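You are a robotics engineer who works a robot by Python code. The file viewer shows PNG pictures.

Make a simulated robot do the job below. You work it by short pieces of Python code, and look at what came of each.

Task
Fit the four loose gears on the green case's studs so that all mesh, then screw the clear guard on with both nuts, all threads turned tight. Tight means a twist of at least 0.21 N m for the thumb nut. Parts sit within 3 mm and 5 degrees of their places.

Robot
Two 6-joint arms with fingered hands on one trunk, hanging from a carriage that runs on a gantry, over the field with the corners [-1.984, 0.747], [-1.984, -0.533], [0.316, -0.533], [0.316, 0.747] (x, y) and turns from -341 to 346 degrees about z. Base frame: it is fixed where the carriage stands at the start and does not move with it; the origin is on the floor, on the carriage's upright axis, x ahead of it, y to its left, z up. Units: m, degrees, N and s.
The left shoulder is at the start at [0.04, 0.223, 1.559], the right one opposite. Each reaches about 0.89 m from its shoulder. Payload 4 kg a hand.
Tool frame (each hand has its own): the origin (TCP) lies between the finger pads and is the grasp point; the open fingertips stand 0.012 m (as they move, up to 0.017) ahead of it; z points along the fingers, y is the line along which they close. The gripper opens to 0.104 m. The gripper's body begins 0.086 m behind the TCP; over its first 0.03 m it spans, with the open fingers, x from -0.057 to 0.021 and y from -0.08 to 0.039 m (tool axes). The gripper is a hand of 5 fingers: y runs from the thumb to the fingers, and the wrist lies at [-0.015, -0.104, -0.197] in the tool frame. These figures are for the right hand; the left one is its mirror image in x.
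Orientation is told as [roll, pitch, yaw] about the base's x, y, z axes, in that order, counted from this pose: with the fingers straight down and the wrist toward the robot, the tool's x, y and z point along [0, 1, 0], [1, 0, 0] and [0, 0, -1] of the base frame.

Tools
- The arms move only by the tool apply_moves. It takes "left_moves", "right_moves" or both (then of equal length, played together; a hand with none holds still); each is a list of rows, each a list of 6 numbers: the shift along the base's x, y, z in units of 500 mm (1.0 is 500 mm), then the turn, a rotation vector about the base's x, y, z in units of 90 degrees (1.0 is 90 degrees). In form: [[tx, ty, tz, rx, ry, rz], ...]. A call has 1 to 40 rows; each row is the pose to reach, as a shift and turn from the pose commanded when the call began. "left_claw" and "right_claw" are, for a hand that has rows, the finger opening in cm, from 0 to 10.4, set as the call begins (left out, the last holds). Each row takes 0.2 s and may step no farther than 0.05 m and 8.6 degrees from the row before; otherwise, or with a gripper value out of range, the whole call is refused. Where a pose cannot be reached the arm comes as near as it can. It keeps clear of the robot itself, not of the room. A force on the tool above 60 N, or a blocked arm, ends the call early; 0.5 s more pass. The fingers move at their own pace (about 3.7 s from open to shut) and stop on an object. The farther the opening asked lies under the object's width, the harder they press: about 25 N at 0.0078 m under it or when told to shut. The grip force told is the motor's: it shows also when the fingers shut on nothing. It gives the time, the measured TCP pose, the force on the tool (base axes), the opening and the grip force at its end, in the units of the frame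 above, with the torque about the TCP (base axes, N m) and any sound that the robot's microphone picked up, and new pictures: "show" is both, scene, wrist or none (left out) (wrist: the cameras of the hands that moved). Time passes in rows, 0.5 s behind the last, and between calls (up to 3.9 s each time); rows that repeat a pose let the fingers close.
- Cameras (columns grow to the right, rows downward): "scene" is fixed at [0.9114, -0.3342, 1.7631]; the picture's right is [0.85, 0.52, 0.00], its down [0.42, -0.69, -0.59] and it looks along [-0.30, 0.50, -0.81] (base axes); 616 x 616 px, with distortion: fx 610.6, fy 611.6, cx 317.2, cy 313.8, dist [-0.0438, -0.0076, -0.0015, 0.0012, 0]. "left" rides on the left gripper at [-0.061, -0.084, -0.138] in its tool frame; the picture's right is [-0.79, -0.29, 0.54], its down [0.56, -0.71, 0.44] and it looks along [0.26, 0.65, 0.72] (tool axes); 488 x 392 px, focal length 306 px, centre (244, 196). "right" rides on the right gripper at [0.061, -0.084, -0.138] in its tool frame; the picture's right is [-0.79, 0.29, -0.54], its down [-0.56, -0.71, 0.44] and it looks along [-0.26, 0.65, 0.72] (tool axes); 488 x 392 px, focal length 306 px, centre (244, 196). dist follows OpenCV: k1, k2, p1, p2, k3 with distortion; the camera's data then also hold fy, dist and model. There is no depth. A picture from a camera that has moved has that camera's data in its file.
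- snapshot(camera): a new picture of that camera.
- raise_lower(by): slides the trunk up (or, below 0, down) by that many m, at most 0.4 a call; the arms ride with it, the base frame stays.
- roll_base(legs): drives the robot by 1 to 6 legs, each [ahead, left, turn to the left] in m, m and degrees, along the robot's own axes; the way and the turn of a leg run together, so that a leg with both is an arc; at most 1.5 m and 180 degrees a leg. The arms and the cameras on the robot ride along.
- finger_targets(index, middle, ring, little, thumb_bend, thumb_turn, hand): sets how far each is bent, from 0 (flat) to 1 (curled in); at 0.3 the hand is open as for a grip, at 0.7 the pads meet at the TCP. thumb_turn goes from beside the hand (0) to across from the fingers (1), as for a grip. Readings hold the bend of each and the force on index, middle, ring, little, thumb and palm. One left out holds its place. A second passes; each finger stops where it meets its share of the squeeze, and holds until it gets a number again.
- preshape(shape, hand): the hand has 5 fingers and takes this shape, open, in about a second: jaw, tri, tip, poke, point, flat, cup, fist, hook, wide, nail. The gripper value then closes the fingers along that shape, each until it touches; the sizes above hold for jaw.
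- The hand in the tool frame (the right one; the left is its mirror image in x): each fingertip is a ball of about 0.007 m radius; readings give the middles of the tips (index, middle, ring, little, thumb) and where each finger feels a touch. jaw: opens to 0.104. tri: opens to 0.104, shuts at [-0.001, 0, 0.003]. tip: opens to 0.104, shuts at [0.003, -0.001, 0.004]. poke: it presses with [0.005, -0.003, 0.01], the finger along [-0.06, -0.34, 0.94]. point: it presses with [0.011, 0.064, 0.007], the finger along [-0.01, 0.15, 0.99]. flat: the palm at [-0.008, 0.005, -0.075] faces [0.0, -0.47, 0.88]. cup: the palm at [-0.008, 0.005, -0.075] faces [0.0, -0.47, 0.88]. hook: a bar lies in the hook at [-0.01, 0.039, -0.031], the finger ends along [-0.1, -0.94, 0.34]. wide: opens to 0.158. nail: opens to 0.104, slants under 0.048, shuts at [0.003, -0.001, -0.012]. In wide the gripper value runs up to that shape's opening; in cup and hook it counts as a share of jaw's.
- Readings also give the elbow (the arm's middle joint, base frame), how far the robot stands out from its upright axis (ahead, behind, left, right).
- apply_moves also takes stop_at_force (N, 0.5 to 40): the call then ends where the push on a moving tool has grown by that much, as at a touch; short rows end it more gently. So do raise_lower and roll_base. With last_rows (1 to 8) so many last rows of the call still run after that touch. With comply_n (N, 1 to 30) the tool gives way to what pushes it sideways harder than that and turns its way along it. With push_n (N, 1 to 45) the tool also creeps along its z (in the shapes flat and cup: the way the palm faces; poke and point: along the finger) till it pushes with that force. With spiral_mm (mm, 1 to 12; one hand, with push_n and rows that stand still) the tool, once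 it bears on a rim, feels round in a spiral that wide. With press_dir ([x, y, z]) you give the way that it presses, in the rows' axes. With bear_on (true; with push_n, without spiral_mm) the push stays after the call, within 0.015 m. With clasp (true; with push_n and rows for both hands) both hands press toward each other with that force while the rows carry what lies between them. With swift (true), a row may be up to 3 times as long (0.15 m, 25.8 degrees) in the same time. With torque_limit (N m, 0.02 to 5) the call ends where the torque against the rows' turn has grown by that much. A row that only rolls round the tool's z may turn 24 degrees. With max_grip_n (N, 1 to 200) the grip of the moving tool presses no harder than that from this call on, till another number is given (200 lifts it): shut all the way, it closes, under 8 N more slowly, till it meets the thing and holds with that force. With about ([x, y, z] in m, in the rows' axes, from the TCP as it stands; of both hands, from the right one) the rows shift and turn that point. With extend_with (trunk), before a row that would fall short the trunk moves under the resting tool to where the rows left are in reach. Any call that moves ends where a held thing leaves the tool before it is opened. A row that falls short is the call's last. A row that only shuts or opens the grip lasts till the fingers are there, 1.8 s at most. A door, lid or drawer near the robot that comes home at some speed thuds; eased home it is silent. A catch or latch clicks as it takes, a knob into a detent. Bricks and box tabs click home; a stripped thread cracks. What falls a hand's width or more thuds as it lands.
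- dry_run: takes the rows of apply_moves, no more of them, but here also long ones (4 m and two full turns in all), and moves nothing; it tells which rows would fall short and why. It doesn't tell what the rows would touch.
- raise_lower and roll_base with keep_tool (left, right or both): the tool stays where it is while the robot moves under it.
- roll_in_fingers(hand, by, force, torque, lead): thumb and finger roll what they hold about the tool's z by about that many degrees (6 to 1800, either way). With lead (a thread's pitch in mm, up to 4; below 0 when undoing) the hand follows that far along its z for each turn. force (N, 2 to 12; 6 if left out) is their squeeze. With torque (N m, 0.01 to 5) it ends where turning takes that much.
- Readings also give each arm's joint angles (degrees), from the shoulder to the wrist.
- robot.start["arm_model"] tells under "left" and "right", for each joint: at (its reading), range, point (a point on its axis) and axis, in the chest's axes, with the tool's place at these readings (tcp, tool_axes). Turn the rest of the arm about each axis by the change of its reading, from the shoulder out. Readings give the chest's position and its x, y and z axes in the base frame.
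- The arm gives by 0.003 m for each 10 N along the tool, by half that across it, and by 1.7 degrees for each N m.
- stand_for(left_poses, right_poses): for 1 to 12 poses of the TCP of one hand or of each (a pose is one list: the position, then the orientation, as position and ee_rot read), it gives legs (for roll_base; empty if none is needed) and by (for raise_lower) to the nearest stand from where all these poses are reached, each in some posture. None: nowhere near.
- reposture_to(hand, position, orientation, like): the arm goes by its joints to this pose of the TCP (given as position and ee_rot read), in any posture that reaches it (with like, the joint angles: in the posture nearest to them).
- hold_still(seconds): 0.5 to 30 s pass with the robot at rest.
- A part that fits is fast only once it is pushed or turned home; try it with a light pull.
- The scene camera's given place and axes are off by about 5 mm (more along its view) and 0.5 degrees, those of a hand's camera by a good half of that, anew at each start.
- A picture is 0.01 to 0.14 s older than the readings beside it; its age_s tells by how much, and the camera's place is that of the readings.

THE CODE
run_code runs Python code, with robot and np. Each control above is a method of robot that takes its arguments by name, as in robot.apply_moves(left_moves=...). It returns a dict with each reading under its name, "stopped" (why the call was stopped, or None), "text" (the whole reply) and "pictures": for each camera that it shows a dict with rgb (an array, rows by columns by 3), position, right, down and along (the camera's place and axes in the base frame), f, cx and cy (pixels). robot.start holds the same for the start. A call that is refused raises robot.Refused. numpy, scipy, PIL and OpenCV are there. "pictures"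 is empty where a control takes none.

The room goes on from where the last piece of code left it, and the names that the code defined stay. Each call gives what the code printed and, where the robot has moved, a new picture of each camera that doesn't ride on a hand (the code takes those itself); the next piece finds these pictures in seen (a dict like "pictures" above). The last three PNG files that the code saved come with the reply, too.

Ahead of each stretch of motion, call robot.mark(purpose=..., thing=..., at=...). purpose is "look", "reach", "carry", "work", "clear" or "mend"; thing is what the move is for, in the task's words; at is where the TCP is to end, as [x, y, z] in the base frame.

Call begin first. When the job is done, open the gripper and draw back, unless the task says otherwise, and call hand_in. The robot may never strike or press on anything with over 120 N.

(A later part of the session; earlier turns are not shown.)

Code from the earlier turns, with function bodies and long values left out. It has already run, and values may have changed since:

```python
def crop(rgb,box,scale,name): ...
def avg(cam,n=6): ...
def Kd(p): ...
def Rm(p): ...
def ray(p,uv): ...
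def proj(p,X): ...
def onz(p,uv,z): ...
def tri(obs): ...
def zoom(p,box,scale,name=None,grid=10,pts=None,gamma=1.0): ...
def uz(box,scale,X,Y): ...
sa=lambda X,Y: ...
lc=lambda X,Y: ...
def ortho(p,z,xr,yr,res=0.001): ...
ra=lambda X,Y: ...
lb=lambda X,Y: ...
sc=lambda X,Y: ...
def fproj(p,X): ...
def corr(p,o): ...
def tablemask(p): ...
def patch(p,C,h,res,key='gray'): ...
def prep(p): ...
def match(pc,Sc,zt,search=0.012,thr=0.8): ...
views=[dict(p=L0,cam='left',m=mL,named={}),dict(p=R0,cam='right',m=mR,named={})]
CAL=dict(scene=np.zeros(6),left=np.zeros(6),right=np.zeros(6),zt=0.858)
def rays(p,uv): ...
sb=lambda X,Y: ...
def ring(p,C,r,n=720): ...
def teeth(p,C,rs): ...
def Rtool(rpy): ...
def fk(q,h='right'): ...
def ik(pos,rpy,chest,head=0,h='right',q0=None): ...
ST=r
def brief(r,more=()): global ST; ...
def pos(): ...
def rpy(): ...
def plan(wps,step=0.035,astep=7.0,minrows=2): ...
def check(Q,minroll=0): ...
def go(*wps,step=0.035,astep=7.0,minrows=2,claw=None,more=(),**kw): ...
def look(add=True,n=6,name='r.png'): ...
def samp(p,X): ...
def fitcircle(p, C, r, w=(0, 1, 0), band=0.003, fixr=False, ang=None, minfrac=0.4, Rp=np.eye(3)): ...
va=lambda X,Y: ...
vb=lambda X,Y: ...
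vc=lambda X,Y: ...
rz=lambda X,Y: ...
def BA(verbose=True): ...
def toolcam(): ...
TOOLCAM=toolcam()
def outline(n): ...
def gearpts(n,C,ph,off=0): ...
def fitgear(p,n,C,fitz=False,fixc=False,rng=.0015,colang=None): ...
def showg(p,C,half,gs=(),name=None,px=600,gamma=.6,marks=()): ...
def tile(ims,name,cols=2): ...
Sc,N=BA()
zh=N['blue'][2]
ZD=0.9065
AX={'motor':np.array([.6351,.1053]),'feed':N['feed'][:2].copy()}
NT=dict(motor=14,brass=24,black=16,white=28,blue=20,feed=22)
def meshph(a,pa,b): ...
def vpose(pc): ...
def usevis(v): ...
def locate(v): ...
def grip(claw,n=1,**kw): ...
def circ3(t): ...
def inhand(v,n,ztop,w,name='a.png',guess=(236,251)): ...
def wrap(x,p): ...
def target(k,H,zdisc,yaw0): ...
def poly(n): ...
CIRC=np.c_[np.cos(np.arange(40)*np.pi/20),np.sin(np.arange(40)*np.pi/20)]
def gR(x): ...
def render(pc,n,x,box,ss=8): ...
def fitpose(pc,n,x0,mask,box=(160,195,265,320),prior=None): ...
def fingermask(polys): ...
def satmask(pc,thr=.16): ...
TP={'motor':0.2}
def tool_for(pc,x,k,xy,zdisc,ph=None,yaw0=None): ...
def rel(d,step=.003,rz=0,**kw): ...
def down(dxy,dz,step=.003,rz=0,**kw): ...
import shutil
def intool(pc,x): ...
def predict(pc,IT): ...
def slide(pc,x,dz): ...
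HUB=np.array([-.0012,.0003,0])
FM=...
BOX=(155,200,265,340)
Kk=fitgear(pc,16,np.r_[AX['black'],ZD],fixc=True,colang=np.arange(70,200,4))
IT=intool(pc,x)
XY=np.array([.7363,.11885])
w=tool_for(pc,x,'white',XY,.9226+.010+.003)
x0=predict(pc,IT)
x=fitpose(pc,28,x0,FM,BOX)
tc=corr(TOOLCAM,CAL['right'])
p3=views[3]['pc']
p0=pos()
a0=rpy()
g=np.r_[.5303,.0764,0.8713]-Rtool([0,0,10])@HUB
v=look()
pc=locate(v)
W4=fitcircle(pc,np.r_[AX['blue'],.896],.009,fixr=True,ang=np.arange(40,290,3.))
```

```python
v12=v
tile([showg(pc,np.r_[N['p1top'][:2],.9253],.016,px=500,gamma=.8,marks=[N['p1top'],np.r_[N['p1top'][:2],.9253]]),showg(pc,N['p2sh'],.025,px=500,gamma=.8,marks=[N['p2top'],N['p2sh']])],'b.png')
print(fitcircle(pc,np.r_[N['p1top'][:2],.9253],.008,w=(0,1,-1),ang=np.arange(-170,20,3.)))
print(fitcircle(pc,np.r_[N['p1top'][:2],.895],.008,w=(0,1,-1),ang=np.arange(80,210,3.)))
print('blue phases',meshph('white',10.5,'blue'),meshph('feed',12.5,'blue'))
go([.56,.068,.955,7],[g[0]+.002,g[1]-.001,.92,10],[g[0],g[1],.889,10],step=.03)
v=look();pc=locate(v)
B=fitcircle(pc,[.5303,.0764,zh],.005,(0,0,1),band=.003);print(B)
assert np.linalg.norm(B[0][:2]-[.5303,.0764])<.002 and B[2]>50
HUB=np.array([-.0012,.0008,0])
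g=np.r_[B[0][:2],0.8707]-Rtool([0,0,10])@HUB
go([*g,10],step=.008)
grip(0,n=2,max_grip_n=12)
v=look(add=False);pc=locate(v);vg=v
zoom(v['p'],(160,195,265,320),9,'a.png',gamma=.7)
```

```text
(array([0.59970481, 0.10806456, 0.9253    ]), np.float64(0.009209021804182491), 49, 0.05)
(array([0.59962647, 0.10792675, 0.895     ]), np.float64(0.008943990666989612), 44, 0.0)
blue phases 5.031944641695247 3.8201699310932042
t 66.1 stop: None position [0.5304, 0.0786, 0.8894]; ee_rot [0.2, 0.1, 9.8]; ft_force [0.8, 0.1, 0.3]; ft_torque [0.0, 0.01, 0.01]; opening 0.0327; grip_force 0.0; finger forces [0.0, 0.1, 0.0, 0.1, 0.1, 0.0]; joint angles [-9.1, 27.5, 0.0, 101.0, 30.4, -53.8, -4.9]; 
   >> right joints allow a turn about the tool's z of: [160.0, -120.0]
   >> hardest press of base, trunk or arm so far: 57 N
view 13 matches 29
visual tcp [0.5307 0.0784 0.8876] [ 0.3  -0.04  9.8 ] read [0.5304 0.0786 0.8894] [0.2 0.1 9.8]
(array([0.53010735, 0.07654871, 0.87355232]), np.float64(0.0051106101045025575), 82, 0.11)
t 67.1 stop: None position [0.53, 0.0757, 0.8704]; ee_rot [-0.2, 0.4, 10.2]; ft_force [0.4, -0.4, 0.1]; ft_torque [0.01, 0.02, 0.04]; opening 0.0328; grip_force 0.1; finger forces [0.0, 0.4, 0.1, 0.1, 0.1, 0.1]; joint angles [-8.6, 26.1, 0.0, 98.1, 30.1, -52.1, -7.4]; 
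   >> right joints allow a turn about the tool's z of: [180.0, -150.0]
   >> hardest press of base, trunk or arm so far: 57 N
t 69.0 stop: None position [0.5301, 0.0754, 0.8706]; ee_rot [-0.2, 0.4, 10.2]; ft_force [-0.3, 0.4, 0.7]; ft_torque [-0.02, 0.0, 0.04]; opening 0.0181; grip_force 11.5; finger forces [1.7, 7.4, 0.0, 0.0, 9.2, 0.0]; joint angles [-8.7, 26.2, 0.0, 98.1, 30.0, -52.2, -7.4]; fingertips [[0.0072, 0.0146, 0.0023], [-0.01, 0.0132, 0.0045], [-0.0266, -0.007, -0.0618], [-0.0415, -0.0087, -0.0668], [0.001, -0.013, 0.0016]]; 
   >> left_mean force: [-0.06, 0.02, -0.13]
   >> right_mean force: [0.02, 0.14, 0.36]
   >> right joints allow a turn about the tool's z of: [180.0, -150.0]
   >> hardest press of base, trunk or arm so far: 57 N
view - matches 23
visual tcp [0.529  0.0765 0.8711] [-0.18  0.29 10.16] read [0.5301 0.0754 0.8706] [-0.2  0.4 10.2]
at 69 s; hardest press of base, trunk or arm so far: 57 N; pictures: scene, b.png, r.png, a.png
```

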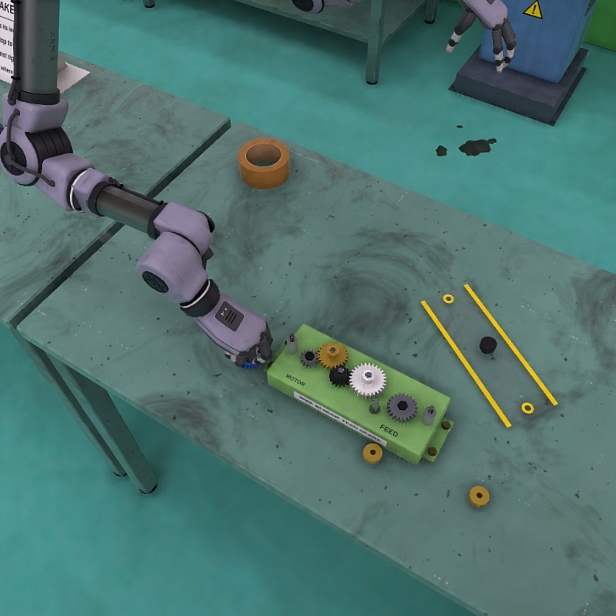

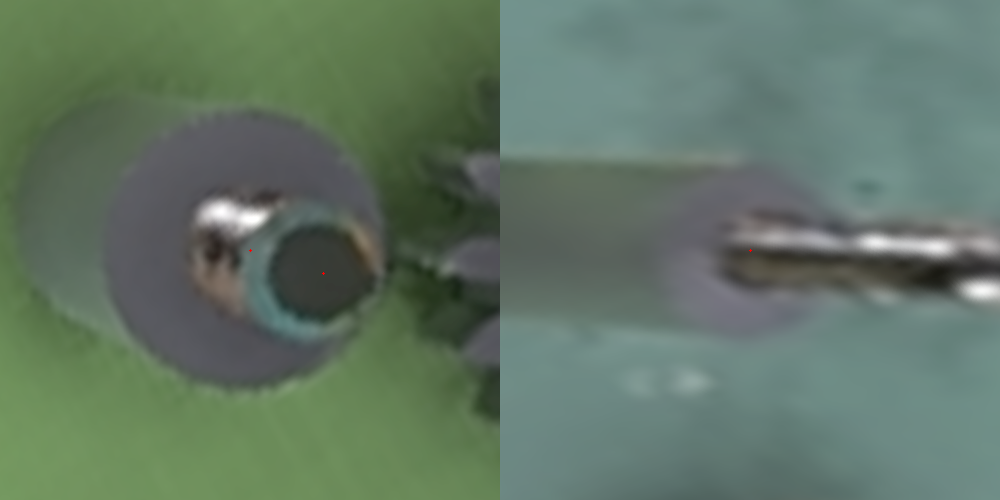

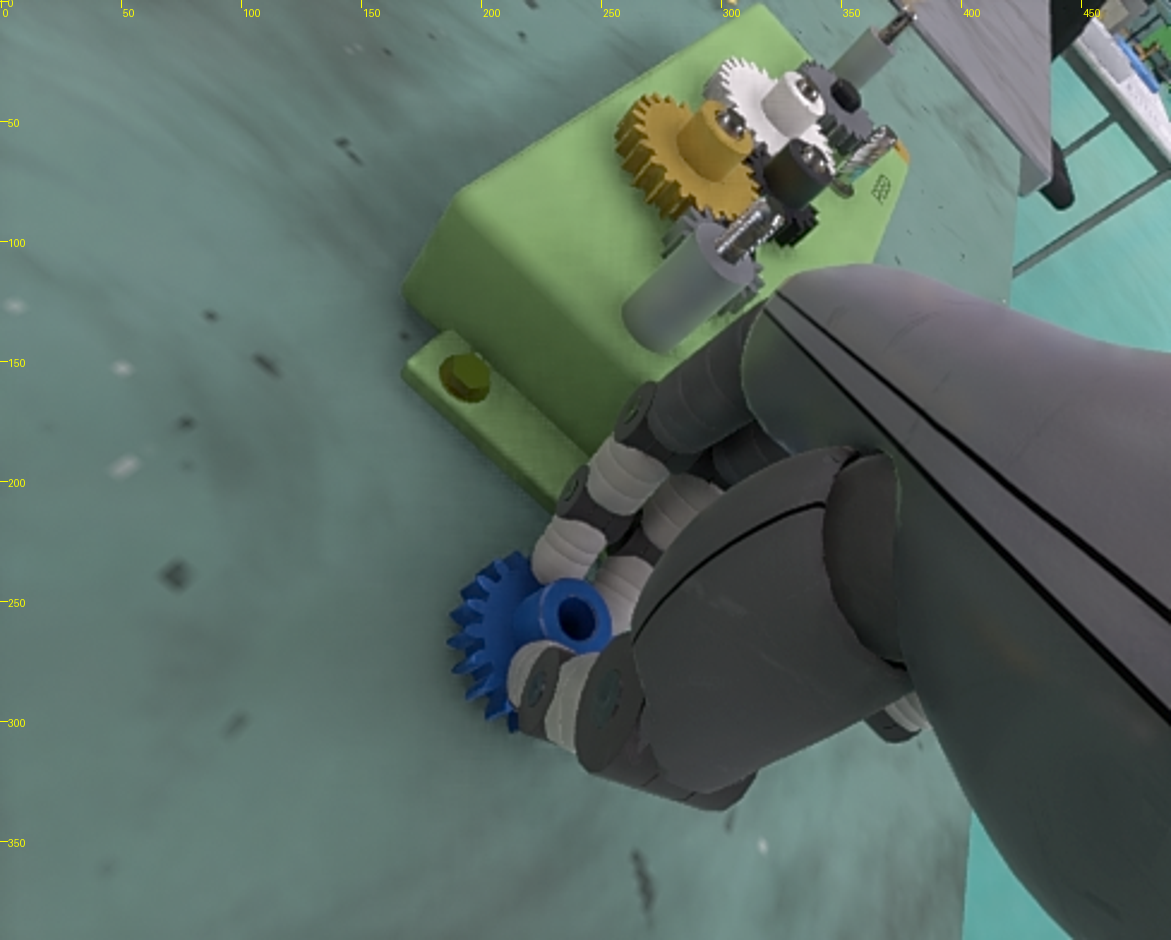

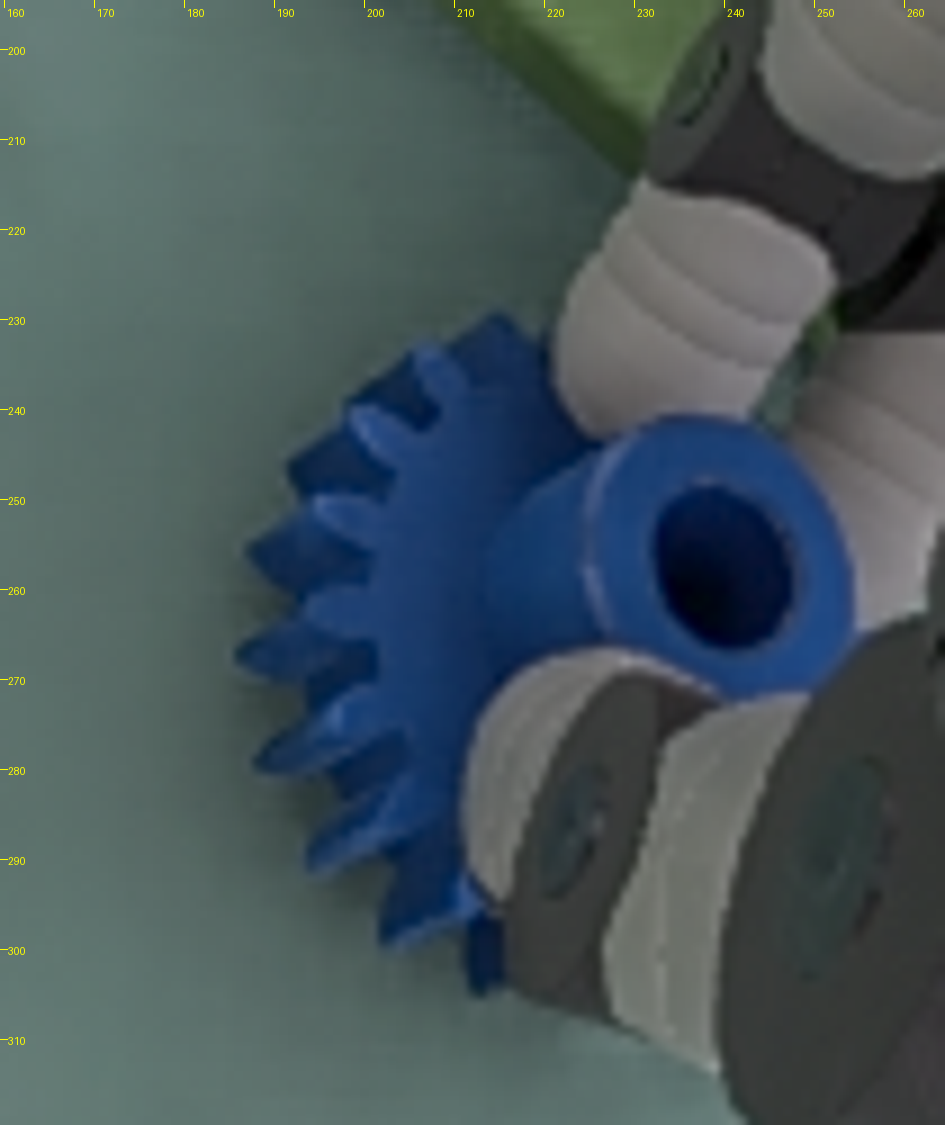

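```python
FM=fingermask([[(209,288),(211,273),(217,267),(227,265),(239,271),(248,270),(253,265),(252,252),(244,243),(232,242),(225,245),(219,238),(221,226),(229,212),(232,190),(280,190),(280,340),(245,330),(235,317),(214,307),(214,296)]])
B=fitcircle(pc,onz(pc,(240,257),zh),.005,(0,0,1),band=.002);print(B)
c_,ph,_=fitgear(pc,20,B[0]-[0,0,.013],colang=np.arange(80,150,4),fixc=True);print(c_,ph)
xg=fitpose(pc,20,np.r_[c_*1e3,0,0,ph],FM,BOX);shutil.copy('a.png','b.png')
IT=intool(pc,xg);print(IT[0],circ3(v['p']['tips'][[0,1,4]]))
assert abs(xg[2]-860.6)<2.5 and np.hypot(*xg[3:5])<6
TP['blue']=4.4;XY=np.array([.7686,.0829])
w=tool_for(pc,xg,'blue',XY,.9226+.010+.009,yaw0=-8);print(w)
robot.mark(purpose='carry',thing='blue gear',at=[w[0],w[1],w[2]-.035])
p0=pos()
go([p0[0],p0[1],.90,10],[.548,.068,.945,8],[.62,.06,.965,3],[.71,.07,.965,-4],w,step=.03,more=('fingertips',))
v=look();pc=locate(v)
x0=predict(pc,IT);print(x0.round(1).tolist());x=fitpose(pc,20,x0,FM,BOX)
for k in('white','feed'):print(k,fitgear(pc,NT[k],np.r_[AX[k],ZD+.0004],colang=np.arange(70,160,4)),AX[k])
```

```text
(array([0.52923538, 0.07647371, 0.87355232]), np.float64(0.005136681942436237), 86, 0.05)
[0.52923538 0.07647371 0.86055232] 0.5897682573497078
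pose [ 5.2921e+02  7.6540e+01  8.6073e+02 -8.0000e-02 -8.0000e-02  2.7700e+00] cost 989.1 n 2789 it 3
[-1.09948754e-05  2.57773755e-04  1.04024188e-02] (array([-0.0004163 ,  0.00181453]), np.float64(0.014882077474629713))
[ 0.76841176  0.0829463   0.95200381 -0.08069557  0.36142056 -6.21614073]
t 72.1 stop: None position [0.7699, 0.0845, 0.9557]; ee_rot [0.2, 0.1, -5.9]; ft_force [0.8, 0.1, 0.1]; ft_torque [-0.01, 0.04, -0.01]; opening 0.0174; grip_force 12.1; finger forces [1.8, 8.1, 0.0, 0.0, 10.3, 0.1]; joint angles [38.0, 11.8, 0.0, 53.5, 9.7, -55.1, -0.4]; fingertips [[0.0072, 0.0149, 0.0015], [-0.01, 0.0132, 0.0045], [-0.0274, -0.0038, -0.0659], [-0.0424, -0.0068, -0.0715], [0.0, -0.0129, 0.0018]]; 
   >> right joints allow a turn about the tool's z of: [60.0, -40.0]
   >> hardest press of base, trunk or arm so far: 57 N
view 14 matches 55
visual tcp [0.77   0.0845 0.9546] [ 0.25  0.07 -5.86] read [0.7699 0.0845 0.9557] [ 0.2  0.1 -5.9]
[770.2, 84.5, 944.2, 0.3, -0.3, -13.2]
pose [ 7.7030e+02  8.4160e+01  9.4376e+02  1.4200e+00  2.7000e-01 -1.0490e+01] cost 1767.5 n 2799 it 4
white (array([0.73597982, 0.11866666, 0.9069    ]), np.float64(10.66401606416439), np.float64(0.731)) [0.7364361  0.11881262]
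feed (array([0.80536834, 0.1038751 , 0.9069    ]), np.float64(12.623469735337858), np.float64(0.348)) [0.80552032 0.10397555]
at 72 s; hardest press of base, trunk or arm so far: 57 N; pictures: scene, b.png, r.png, a.png
```

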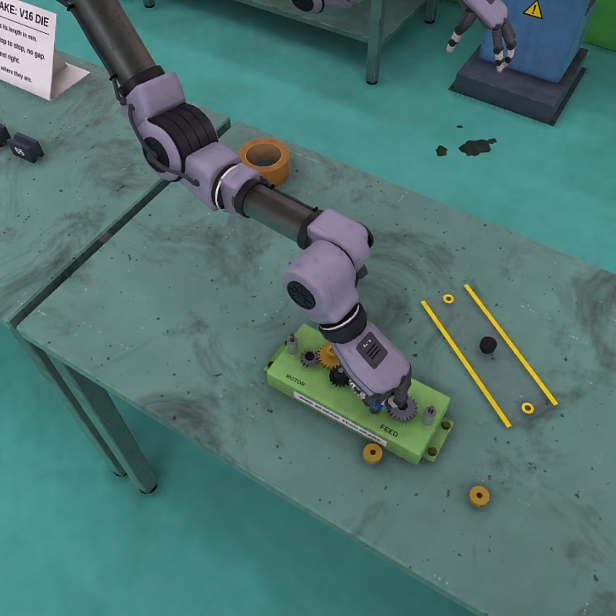

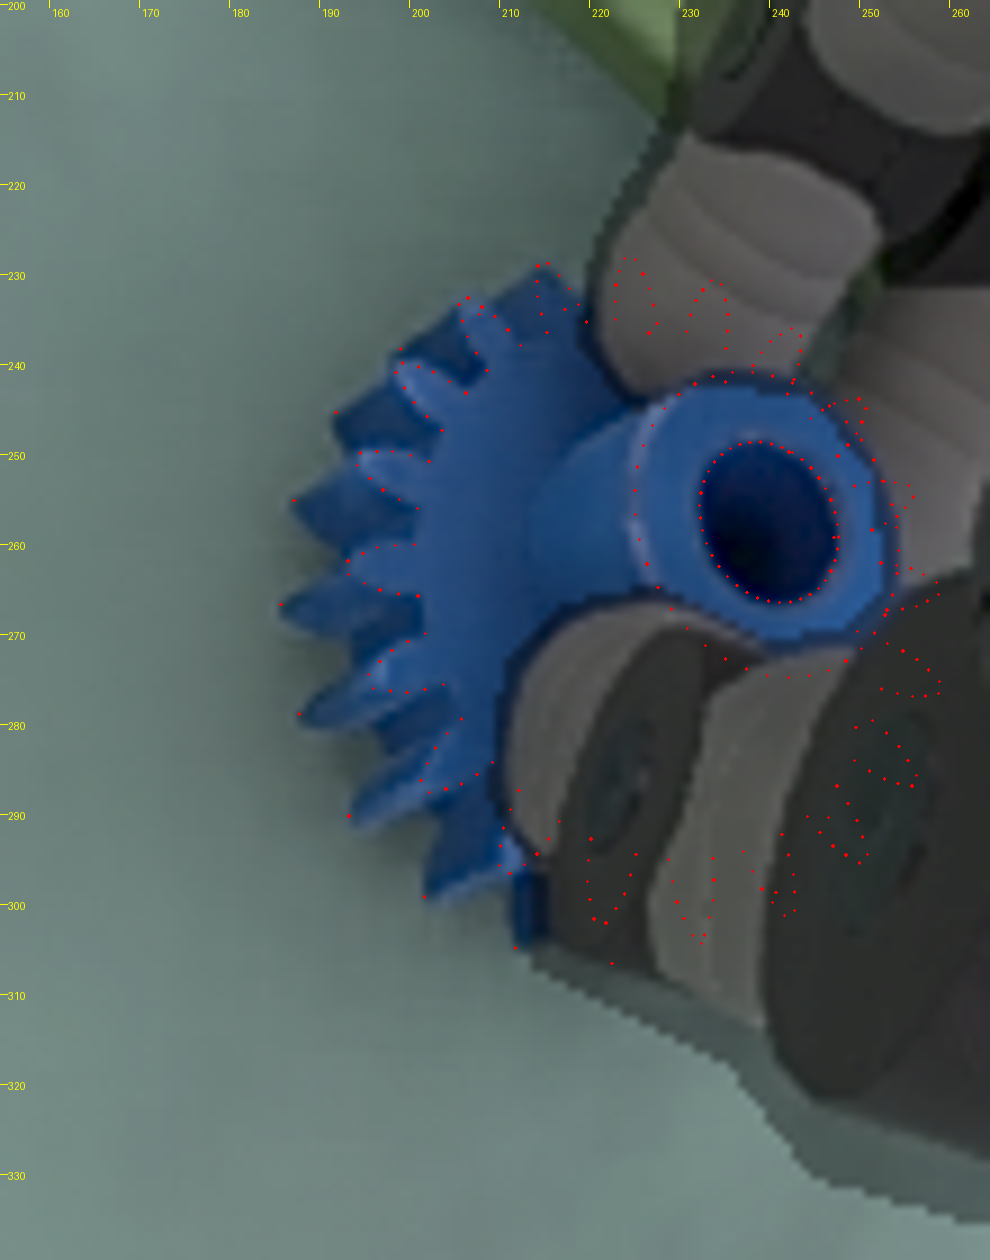

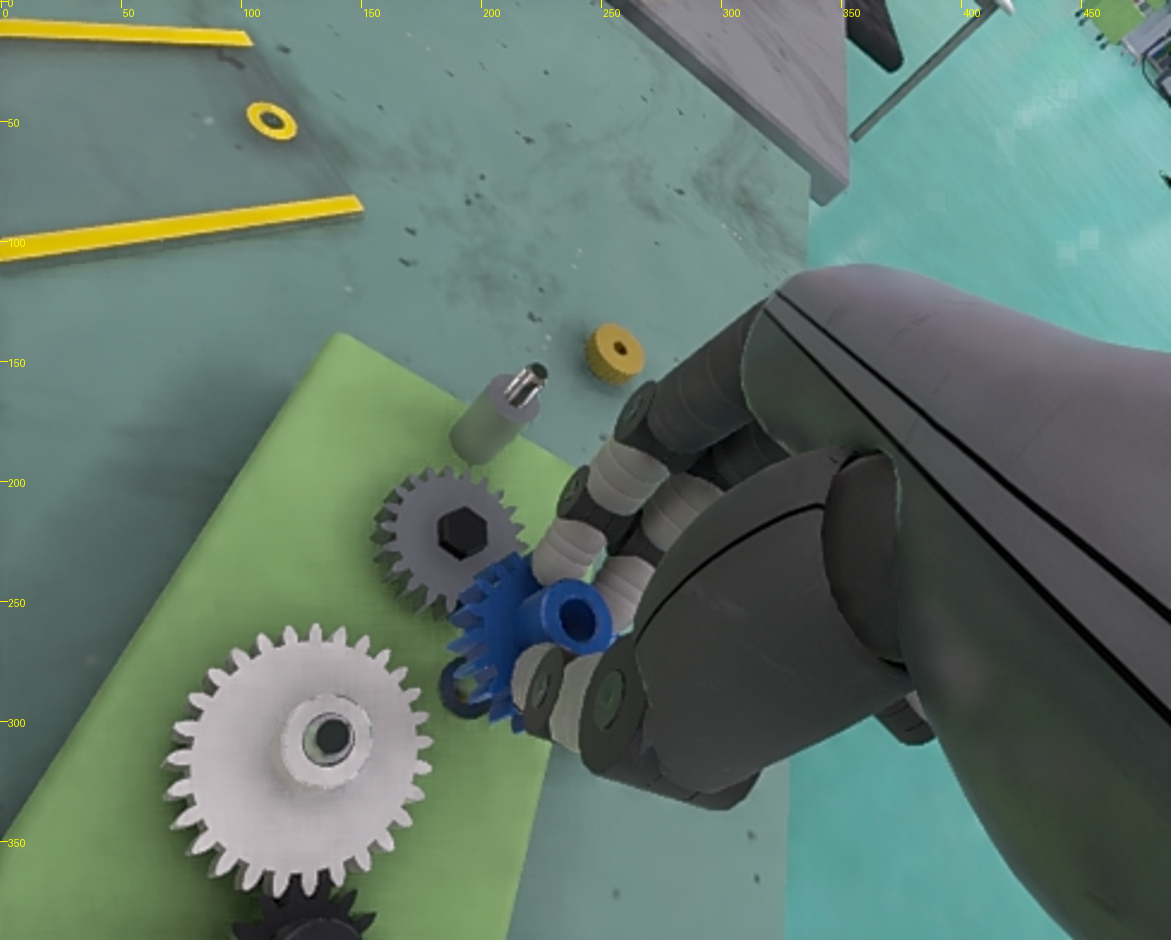

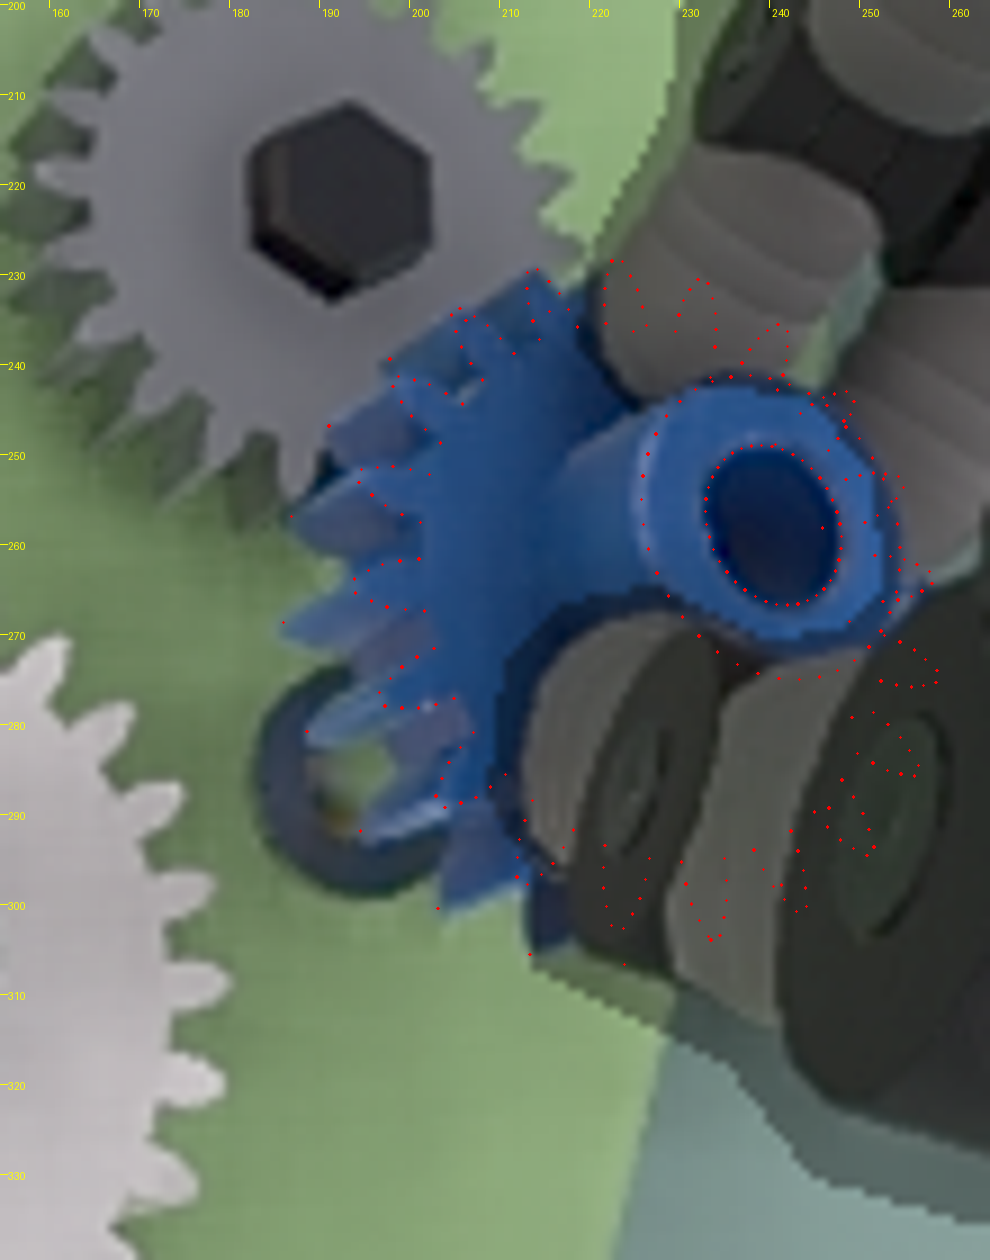

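```python
W4=fitcircle(pc,np.r_[AX['blue'],.896],.009,fixr=True,ang=np.arange(70,215,3.));print(W4)
P2b=fitcircle(pc,np.r_[N['p2sh'][:2],.895],.009,w=(0,1,-1),ang=np.arange(90,250,3.),fixr=True);print(P2b)
P2t=fitcircle(pc,N['p2top'],.003,w=(1,1,1),band=.001);print(P2t)
XY=(np.array([.7684,.0828])+W4[0][:2])/2;TP['blue']=4.2
IT=intool(pc,x)
w=tool_for(pc,x,'blue',XY,.9226+.010+.003);print(w)
go(w,step=.005,astep=2)
v=look(add=False,name=None);pc=locate(v)
x0=predict(pc,IT);print(x0.round(2).tolist());x=fitpose(pc,20,x0,FM,BOX)
wg=fitgear(pc,28,np.r_[AX['white'],ZD+.0004],colang=np.arange(70,160,4));print(wg)
d=XY+(wg[0][:2]-[.73598,.11867])-(x[:2]+x0[:2])/2e3;dr=wrap(4.2-x[5],18);print(d,dr)
assert np.linalg.norm(d)<.003 and abs(dr)<3
down(d,x[2]*1e-3-ZD+.0035,rz=dr,stop_at_force=5)
v=look(add=False);pc=locate(v)
x0=predict(pc,IT);print(x0.round(1).tolist());x=fitpose(pc,20,x0,FM,BOX)
```

```text
(array([0.76863005, 0.08284845, 0.896     ]), 0.009, 43, 0.1)
(array([0.84851423, 0.10804557, 0.895     ]), 0.009, 54, 0.05)
(array([0.84855372, 0.10795394, 0.94083481]), np.float64(0.002819889190298209), 86, 0.11)
[ 0.76816433  0.08341989  0.94645008 -1.13599045 -0.34350551 -9.16568956]
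t 72.9 stop: None position [0.7666, 0.0829, 0.9448]; ee_rot [-1.2, -0.3, -9.2]; ft_force [-0.1, -0.6, -0.8]; ft_torque [0.0, 0.06, -0.03]; opening 0.0177; grip_force 12.1; finger forces [1.6, 8.0, 0.1, 0.1, 10.7, 0.0]; joint angles [37.0, 10.8, 0.0, 52.7, 4.7, -53.0, 4.5]; 
   >> right joints allow a turn about the tool's z of: [60.0, -40.0]
   >> hardest press of base, trunk or arm so far: 57 N
view - matches 51
visual tcp [0.7669 0.0825 0.9457] [-1.13 -0.36 -9.3 ] read [0.7666 0.0829 0.9448] [-1.2 -0.3 -9.2]
[767.21, 81.9, 934.82, 0.0, -0.02, -13.93]
pose [ 7.6729e+02  8.1910e+01  9.3488e+02 -4.1000e-01 -7.6000e-01 -1.3960e+01] cost 1747.7 n 2779 it 4
(array([0.73607765, 0.11892075, 0.9069    ]), np.float64(10.489353412899376), np.float64(0.713))
[0.00136136 0.00117197] 0.16153487850277415
t 76.0 stop: stopped in row 12 (right hand): the force on the tool changed by as much as was asked; the commanded pose now lies on the row's line, as far along as the tool got position [0.7696, 0.0828, 0.9176]; ee_rot [-1.2, -0.3, -9.2]; ft_force [0.2, -0.6, 0.1]; ft_torque [-0.01, 0.03, -0.01]; opening 0.0182; grip_force 12.2; finger forces [1.4, 8.1, 0.1, 0.0, 10.7, 0.0]; joint angles [38.9, 10.2, 0.0, 44.2, 4.3, -46.4, 4.0]; fingertips [[0.0072, 0.0149, 0.0015], [-0.0101, 0.012, 0.0036], [-0.0274, -0.0038, -0.0659], [-0.0424, -0.0068, -0.0715], [-0.0002, -0.0137, 0.0017]]; 
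   >> right joints allow a turn about the tool's z of: [50.0, -30.0]
   >> hardest press of base, trunk or arm so far: 57 N
   >> stopped in row 12 (right hand): the force on the tool changed by as much as was asked; the commanded pose now lies on the row's line, as far along as the tool got
view - matches 45
visual tcp [0.7695 0.083  0.9167] [-1.19 -0.37 -9.29] read [0.7696 0.0828 0.9176] [-1.2 -0.3 -9.2]
[769.8, 82.4, 905.9, -0.1, -0.0, -13.9]
pose [ 7.6881e+02  8.3220e+01  9.0786e+02 -3.2900e+00 -1.7000e-01 -1.5060e+01] cost 3137.0 n 2779 it 5
at 76 s; hardest press of base, trunk or arm so far: 57 N; pictures: scene, r.png, a.png
```

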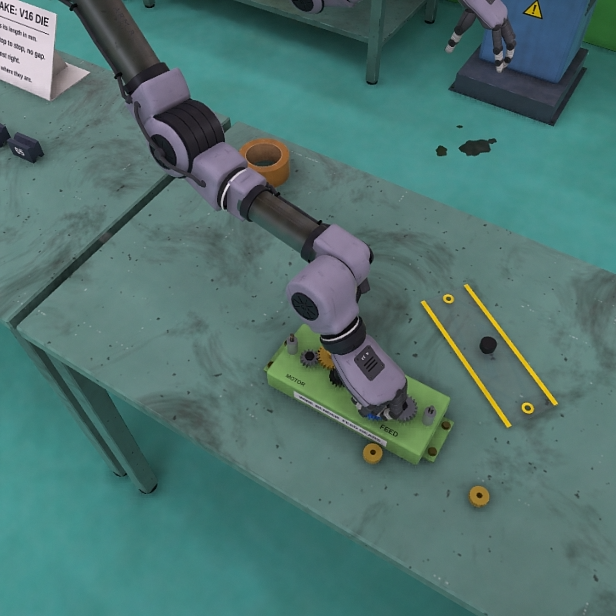

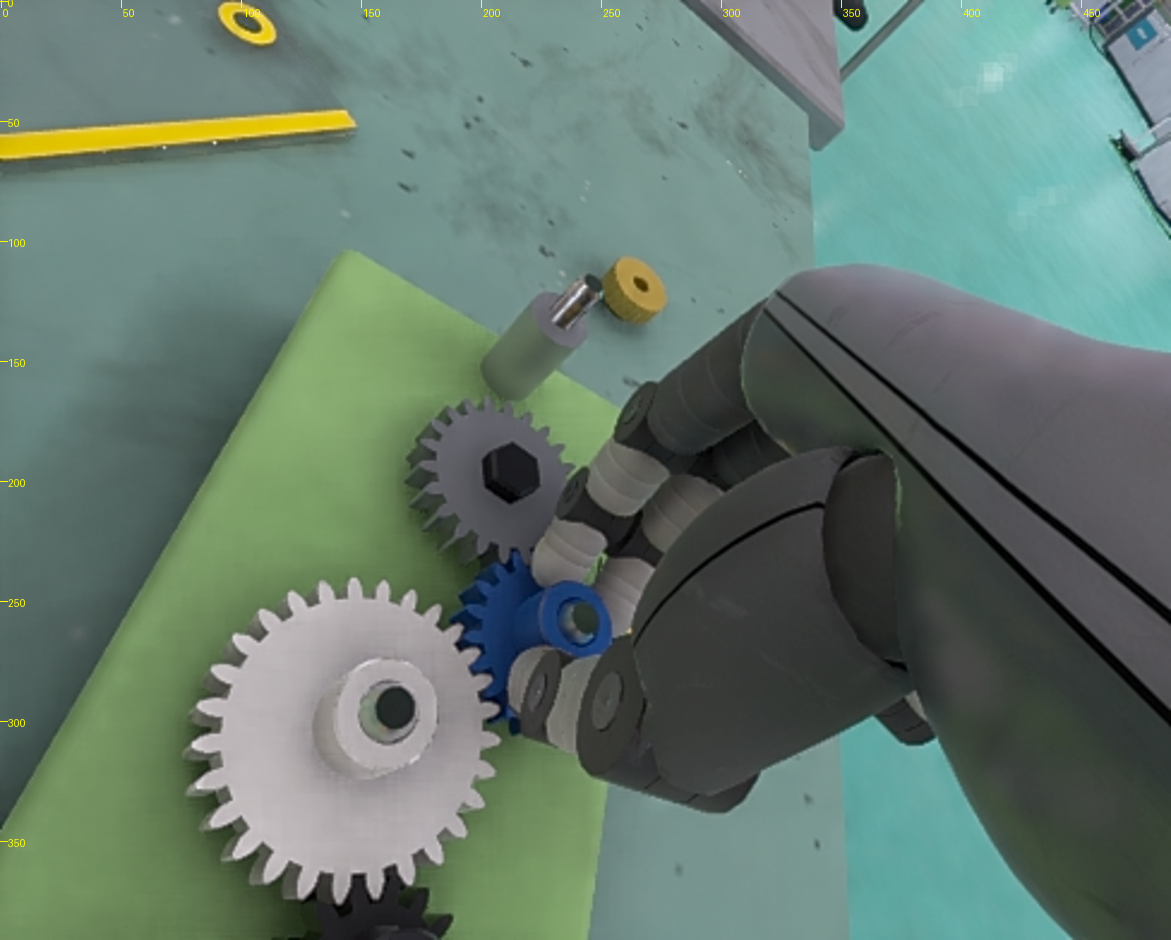

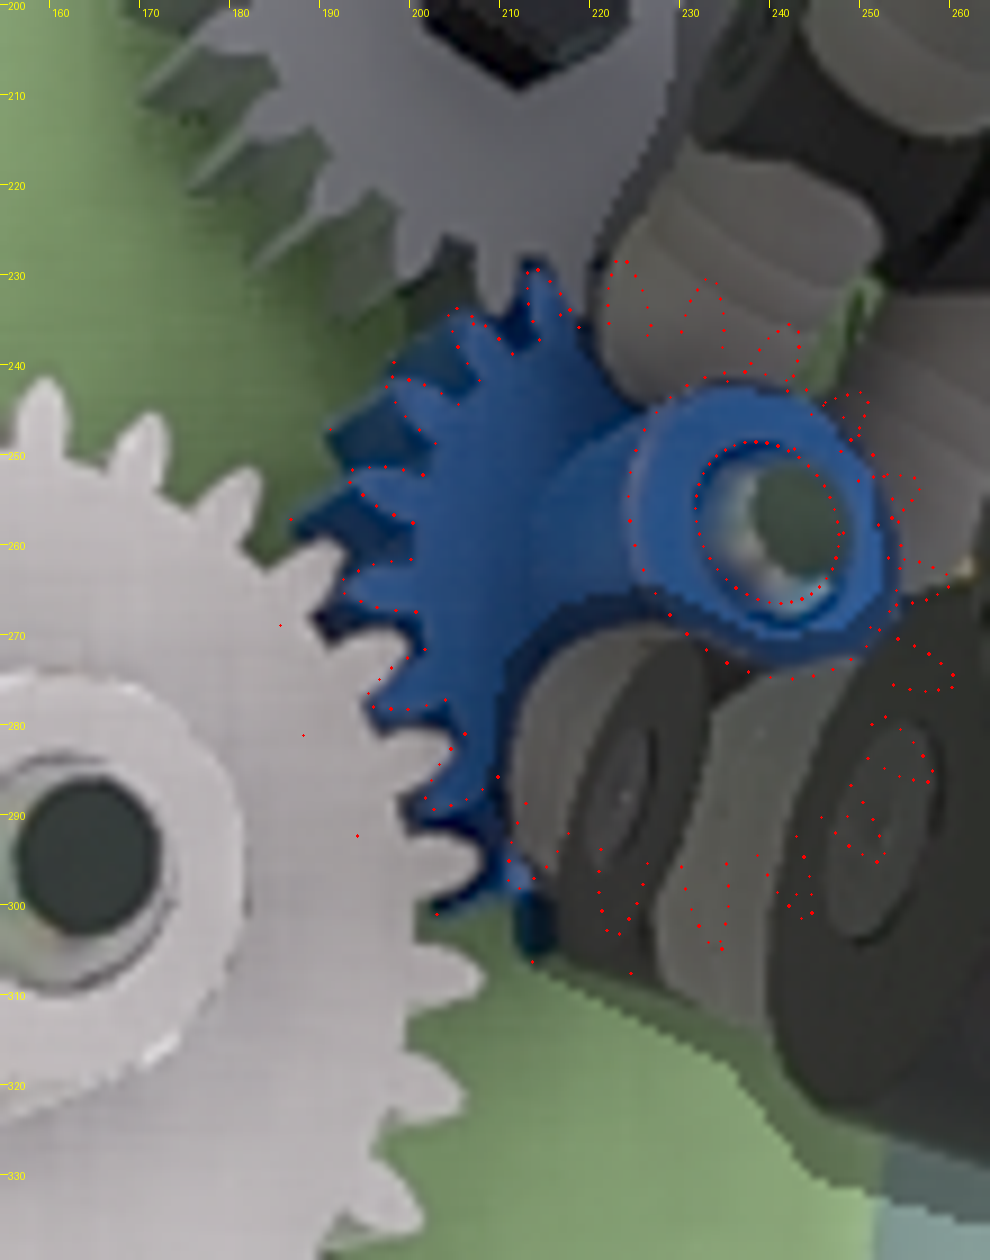

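```python
v15=v
p0=pos();a0=rpy()
robot.mark(purpose='clear',thing='blue gear',at=[p0[0],p0[1]+.01,.975])
grip(2.7)
ST['right_position']=p0;ST['right_ee_rot']=a0
go([p0[0],p0[1],.942,*a0],[p0[0],p0[1]+.008,.975,-7],step=.025,claw=3.2)
v=look();pc=locate(v)
for k in('white','blue','feed'):print(k,fitgear(pc,NT[k],np.r_[AX[k],ZD+.0004],colang=np.arange(70,160,4)),AX[k])
for ch_,hd in(([.30,.44,1.418],0),([.30,.47,1.418],0)):
    print(ch_)
    for k,p_,ys in(('knob',[.875,.305,.875],(-34,20,46,56)),('knobup',[.85,.26,.98],(56,)),('gpl',[.724,.108,.96],(54,80,90)),('nutA',[.797,.029,.866],(0,)),('nutB',[.966,.051,.866],(-15,0)),('p1',[.6,.108,.95],(-30,0,30)),('p2',[.848,.108,.95],(-30,0,30))):
        for y in ys:
            q,e,el=ik(p_,[0,0,y],np.array(ch_),hd);print('  ',k,y,q.round(0),round(e,1),el.round(2))
```

```text
t 77.5 stop: None position [0.7689, 0.0842, 0.9165]; ee_rot [-1.2, -0.3, -9.3]; ft_force [-0.1, 0.2, 0.9]; ft_torque [0.02, -0.01, 0.02]; opening 0.0257; grip_force 0.0; finger forces [1.2, 0.1, 0.0, 0.0, 0.0, 0.1]; joint angles [38.7, 10.1, 0.0, 44.7, 4.2, -46.6, 4.1]; fingertips [[0.0072, 0.0182, 0.0039], [-0.0105, 0.0195, 0.0033], [-0.0254, -0.0062, -0.0601], [-0.0421, -0.0085, -0.0663], [-0.0011, -0.0218, 0.0027]]; 
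   >> left_mean force: [0.2, 0.27, 0.01]
   >> right_mean force: [0.08, -0.3, 0.45]
   >> right joints allow a turn about the tool's z of: [50.0, -30.0]
   >> hardest press of base, trunk or arm so far: 57 N
t 78.6 stop: None position [0.7668, 0.0905, 0.976]; ee_rot [-0.4, 0.2, -7.0]; ft_force [0.3, -0.8, 0.0]; ft_torque [0.0, 0.0, 0.0]; opening 0.032; grip_force 0.1; finger forces [0.0, 0.0, 0.0, 0.1, 0.0, 0.0]; joint angles [36.9, 11.2, 0.0, 59.1, 7.2, -59.7, 2.4]; 
   >> right joints allow a turn about the tool's z of: [70.0, -50.0]
   >> hardest press of base, trunk or arm so far: 57 N
view 15 matches 60
visual tcp [0.7674 0.0913 0.9758] [-0.41  0.18 -7.05] read [0.7668 0.0905 0.976 ] [-0.4  0.2 -7. ]
white (array([0.73617181, 0.11885684, 0.9069    ]), np.float64(11.179838444670953), np.float64(0.754)) [0.7364361  0.11881262]
blue (array([0.76869927, 0.08288389, 0.9069    ]), np.float64(5.568158332435974), np.float64(0.347)) [0.76873081 0.08290999]
feed (array([0.80559012, 0.10406994, 0.9069    ]), np.float64(12.520474154642057), np.float64(0.457)) [0.80552032 0.10397555]
[0.3, 0.44, 1.418]
   knob -34 [ 19. -21.   0.  59. -50. -56.  57.] 0.0 [0.47 0.34 1.12]
   knob 20 [ 17. -12.   0.  74.  -0. -56. -20.] 0.0 [0.47 0.29 1.11]
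   knob 46 [ 23.  -7.   0.  70.  20. -67. -49.] 0.0 [0.5  0.26 1.11]
   knob 56 [ 26.  -5.   0.  66.  26. -71. -59.] 0.0 [0.52 0.25 1.12]
   knobup 56 [ 22.  -0.   0.  92.  30. -91. -49.] 0.0 [0.5  0.22 1.11]
   gpl 54 [ -3.  34.   0. 111.  60. -76. -42.] 0.0 [0.35 0.02 1.13]
   gpl 80 [  6.  32.   0. 102.  69. -93. -67.] 0.0 [0.4  0.03 1.13]
   gpl 90 [  10.   30.    0.   98.   69. -101.  -76.] 0.0 [0.42 0.05 1.13]
   nutA 0 [  3.  21.   0.  86.  22. -52.  -2.] 0.0 [0.39 0.1  1.1 ]
   nutB -15 [ 41.   8.   0.  30.  -1. -35.  12.] 0.0 [0.59 0.17 1.18]
   nutB 0 [ 44.  11.   0.  28.  19. -36. -17.] 0.0 [0.6  0.15 1.19]
   p1 -30 [-30.   4.   0. 129. -17. -68.  35.] 0.0 [0.19 0.19 1.11]
   p1 0 [-36.  24.   0. 132.   8. -58.  19.] 0.0 [0.18 0.08 1.15]
   p1 30 [-39.  46.   0. 131.  36. -46.  -3.] 0.0 [ 0.21 -0.03  1.21]
   p2 -30 [ 13.   2.   0.  90. -17. -71.  31.] 0.0 [0.45 0.21 1.09]
   p2 0 [ 12.  10.   0.  94.  10. -69.   1.] 0.0 [0.44 0.16 1.09]
   p2 30 [ 15.  18.   0.  91.  36. -73. -30.] 0.0 [0.45 0.11 1.11]
[0.3, 0.47, 1.418]
   knob -34 [ 18. -18.   0.  62. -46. -56.  53.] 0.0 [0.47 0.35 1.12]
   knob 20 [ 17.  -9.   0.  75.   4. -58. -21.] 0.0 [0.47 0.3  1.1 ]
   knob 46 [ 23.  -3.   0.  71.  24. -68. -50.] 0.0 [0.5  0.27 1.11]
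   knob 56 [ 26.  -2.   0.  67.  30. -72. -60.] 0.0 [0.52 0.26 1.12]
   knobup 56 [ 22.   4.   0.  92.  34. -90. -49.] 0.0 [0.5  0.22 1.11]
   gpl 54 [ -4.  40.   0. 108.  66. -73. -44.] 0.0 [0.35 0.03 1.15]
   gpl 80 [  6.  36.   0.  98.  73. -92. -70.] 0.0 [0.4  0.04 1.15]
   gpl 90 [  10.   34.    0.   95.   72. -100.  -79.] 0.0 [0.42 0.06 1.14]
   nutA 0 [  4.  25.   0.  83.  27. -50.  -4.] 0.0 [0.39 0.1  1.11]
   nutB -15 [ 46.  11.   0.  21.   4. -31.   7.] 0.0 [0.6  0.18 1.2 ]
   nutB 0 [ 51.  14.   0.  15.  26. -31. -26.] 2.5 [0.62 0.17 1.23]
   p1 -30 [-32.  14.   0. 129. -12. -67.  43.] 0.0 [0.19 0.16 1.12]
   p1 0 [-40.  36.   0. 130.  10. -51.  29.] 0.0 [0.18 0.04 1.19]
   p1 30 [-45.  58.   0. 128.  36. -34.   5.] 0.0 [ 0.23 -0.04  1.27]
   p2 -30 [ 13.   6.   0.  89. -12. -70.  31.] 0.0 [0.45 0.21 1.09]
   p2 0 [ 12.  15.   0.  93.  14. -67.   1.] 0.0 [0.44 0.16 1.1 ]
   p2 30 [ 16.  22.   0.  88.  41. -72. -31.] 0.0 [0.45 0.12 1.12]
at 79 s; hardest press of base, trunk or arm so far: 57 N; pictures: scene, r.png
```

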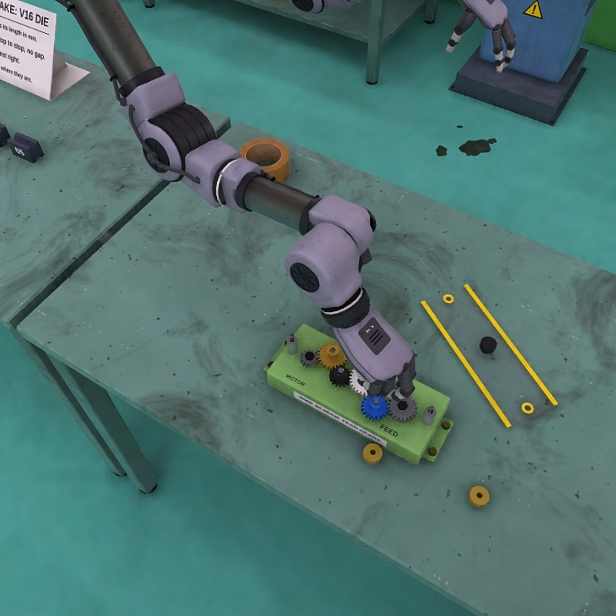

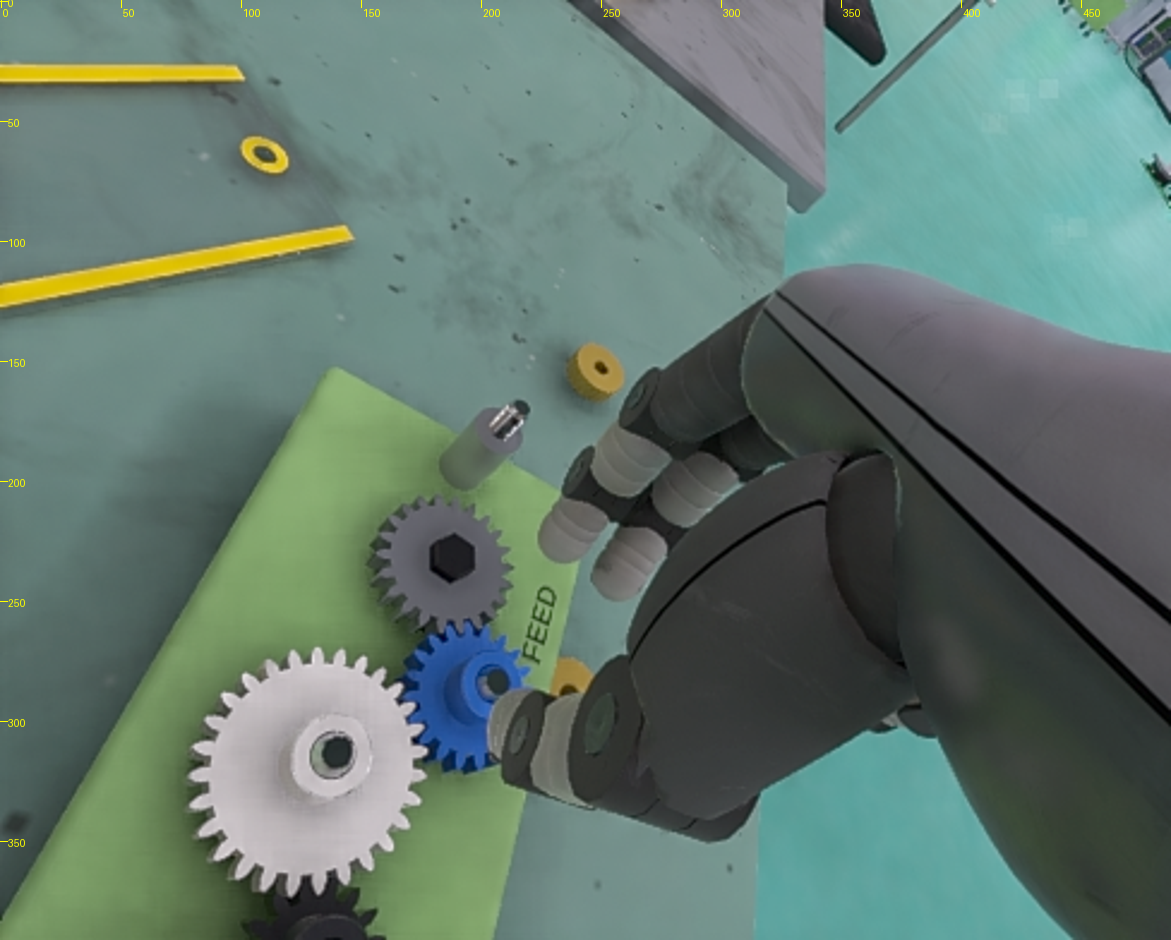

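```python
def cyl(C,r,z):return np.c_[CIRC*r+C[:2],np.full(40,z)]
KN=(N['g1']+N['g2'])/2;print(KN,np.linalg.norm(N['g1']-N['g2']))
ims=[]
for j in(5,8,11):
    pc_=views[j]['pc'];c=fproj(pc_,KN+[0,0,.015])[0].astype(int)
    ims.append(zoom(pc_,(c[0]-25,c[1]-25,c[0]+25,c[1]+25),9,gamma=.5,pts=fproj(pc_,np.r_[cyl(KN,.013,.881),cyl(KN,.013,.866),cyl(KN,.006,.855)])))
for j,k in((1,'nutA'),(2,'nutA'),(3,'nutB')):
    pc_=views[j]['pc'];c=fproj(pc_,N[k]-[0,0,.008])[0].astype(int)
    ims.append(zoom(pc_,(c[0]-25,c[1]-25,c[0]+25,c[1]+25),9,gamma=.5,pts=fproj(pc_,np.r_[cyl(N[k],.015,.8677),cyl(N[k],.015,.856),cyl(N[k],.009,.851)])))
tile(ims,'a.png',3)
for j in(6,7):print(fitcircle(views[j]['pc'],N['g1'],.005,(1,0,-1)),fitcircle(views[j]['pc'],N['g1'],.010,(-1,0,1)))
for j in(11,14,15):print(fitcircle(views[j]['pc'],N['g2'],.005,(1,0,-1)),fitcircle(views[j]['pc'],N['g2'],.010,(-1,0,1)))
ex=(N['g2']-N['g1']);ex[2]=0;ex/=np.linalg.norm(ex);ey=np.cross([0,0,1],ex);print(np.degrees(np.arctan2(ex[1],ex[0])))
for p_ in(Sc,views[0]['pc'],views[7]['pc'],views[11]['pc']):
    s_=np.arange(-.06,.06,.0001);I=samp(p_,KN+.06*ex+s_[:,None]*ey)@[1,0,-1];m=I>(I.max()+np.median(I))/2
    s2=np.arange(-.16,.16,.0001);I=samp(p_,KN-.047*ey+s2[:,None]*ex)@[1,0,-1];m2=I>(I.max()+I.min())/2
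    print(s_[1:][m[1:]!=m[:-1]].round(4),s2[1:][m2[1:]!=m2[:-1]].round(4))
print(fproj(tc,[[-.124,0,.022],[.124,0,.022],[-.124,0,.035],[.124,0,.035]]))
```

```text
[0.8755398  0.30451438 0.85610294] 0.24846001146924077
(array([0.77268263, 0.37399362, 0.85596168]), np.float64(0.00497607712008847), 90, 0.07) (array([0.77267416, 0.37397196, 0.85596168]), np.float64(0.010015002944059192), 81, 0.11)
(array([0.77283978, 0.374297  , 0.85596168]), np.float64(0.004907913240943434), 84, 0.1) (array([0.77279917, 0.37417937, 0.85596168]), np.float64(0.010062337862389201), 86, 0.11)
(array([0.97788166, 0.23492899, 0.85624419]), np.float64(0.00466983205570028), 57, 0.22) (array([0.97818665, 0.23530666, 0.85624419]), np.float64(0.010214485675454561), 53, 0.26)
(array([0.97812558, 0.23518477, 0.85624419]), np.float64(0.004891892441771311), 85, 0.1) (array([0.97814624, 0.23505412, 0.85624419]), np.float64(0.010048664780759314), 80, 0.14)
(array([0.97826263, 0.23518556, 0.85624419]), np.float64(0.004926750286094766), 83, 0.1) (array([0.97823295, 0.23507946, 0.85624419]), np.float64(0.010070847164476303), 69, 0.19)
-34.00402813948619
[-0.0512 -0.0427  0.0428  0.0513] [-0.1391  0.1394]
[-0.0521 -0.042   0.0419  0.0518] [-0.1397  0.1384]
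[-0.0515 -0.0424  0.0426  0.0513] [-0.1394  0.1387]
[-0.051  -0.0431  0.0424  0.0511] [-0.1258  0.1391]
[[359.53363297 355.48081813]
 [ 17.68183667 147.2093484 ]
 [345.27634513 356.54229226]
 [ 17.37567292 160.63139833]]
at 79 s; hardest press of base, trunk or arm so far: 57 N; pictures: a.png
```

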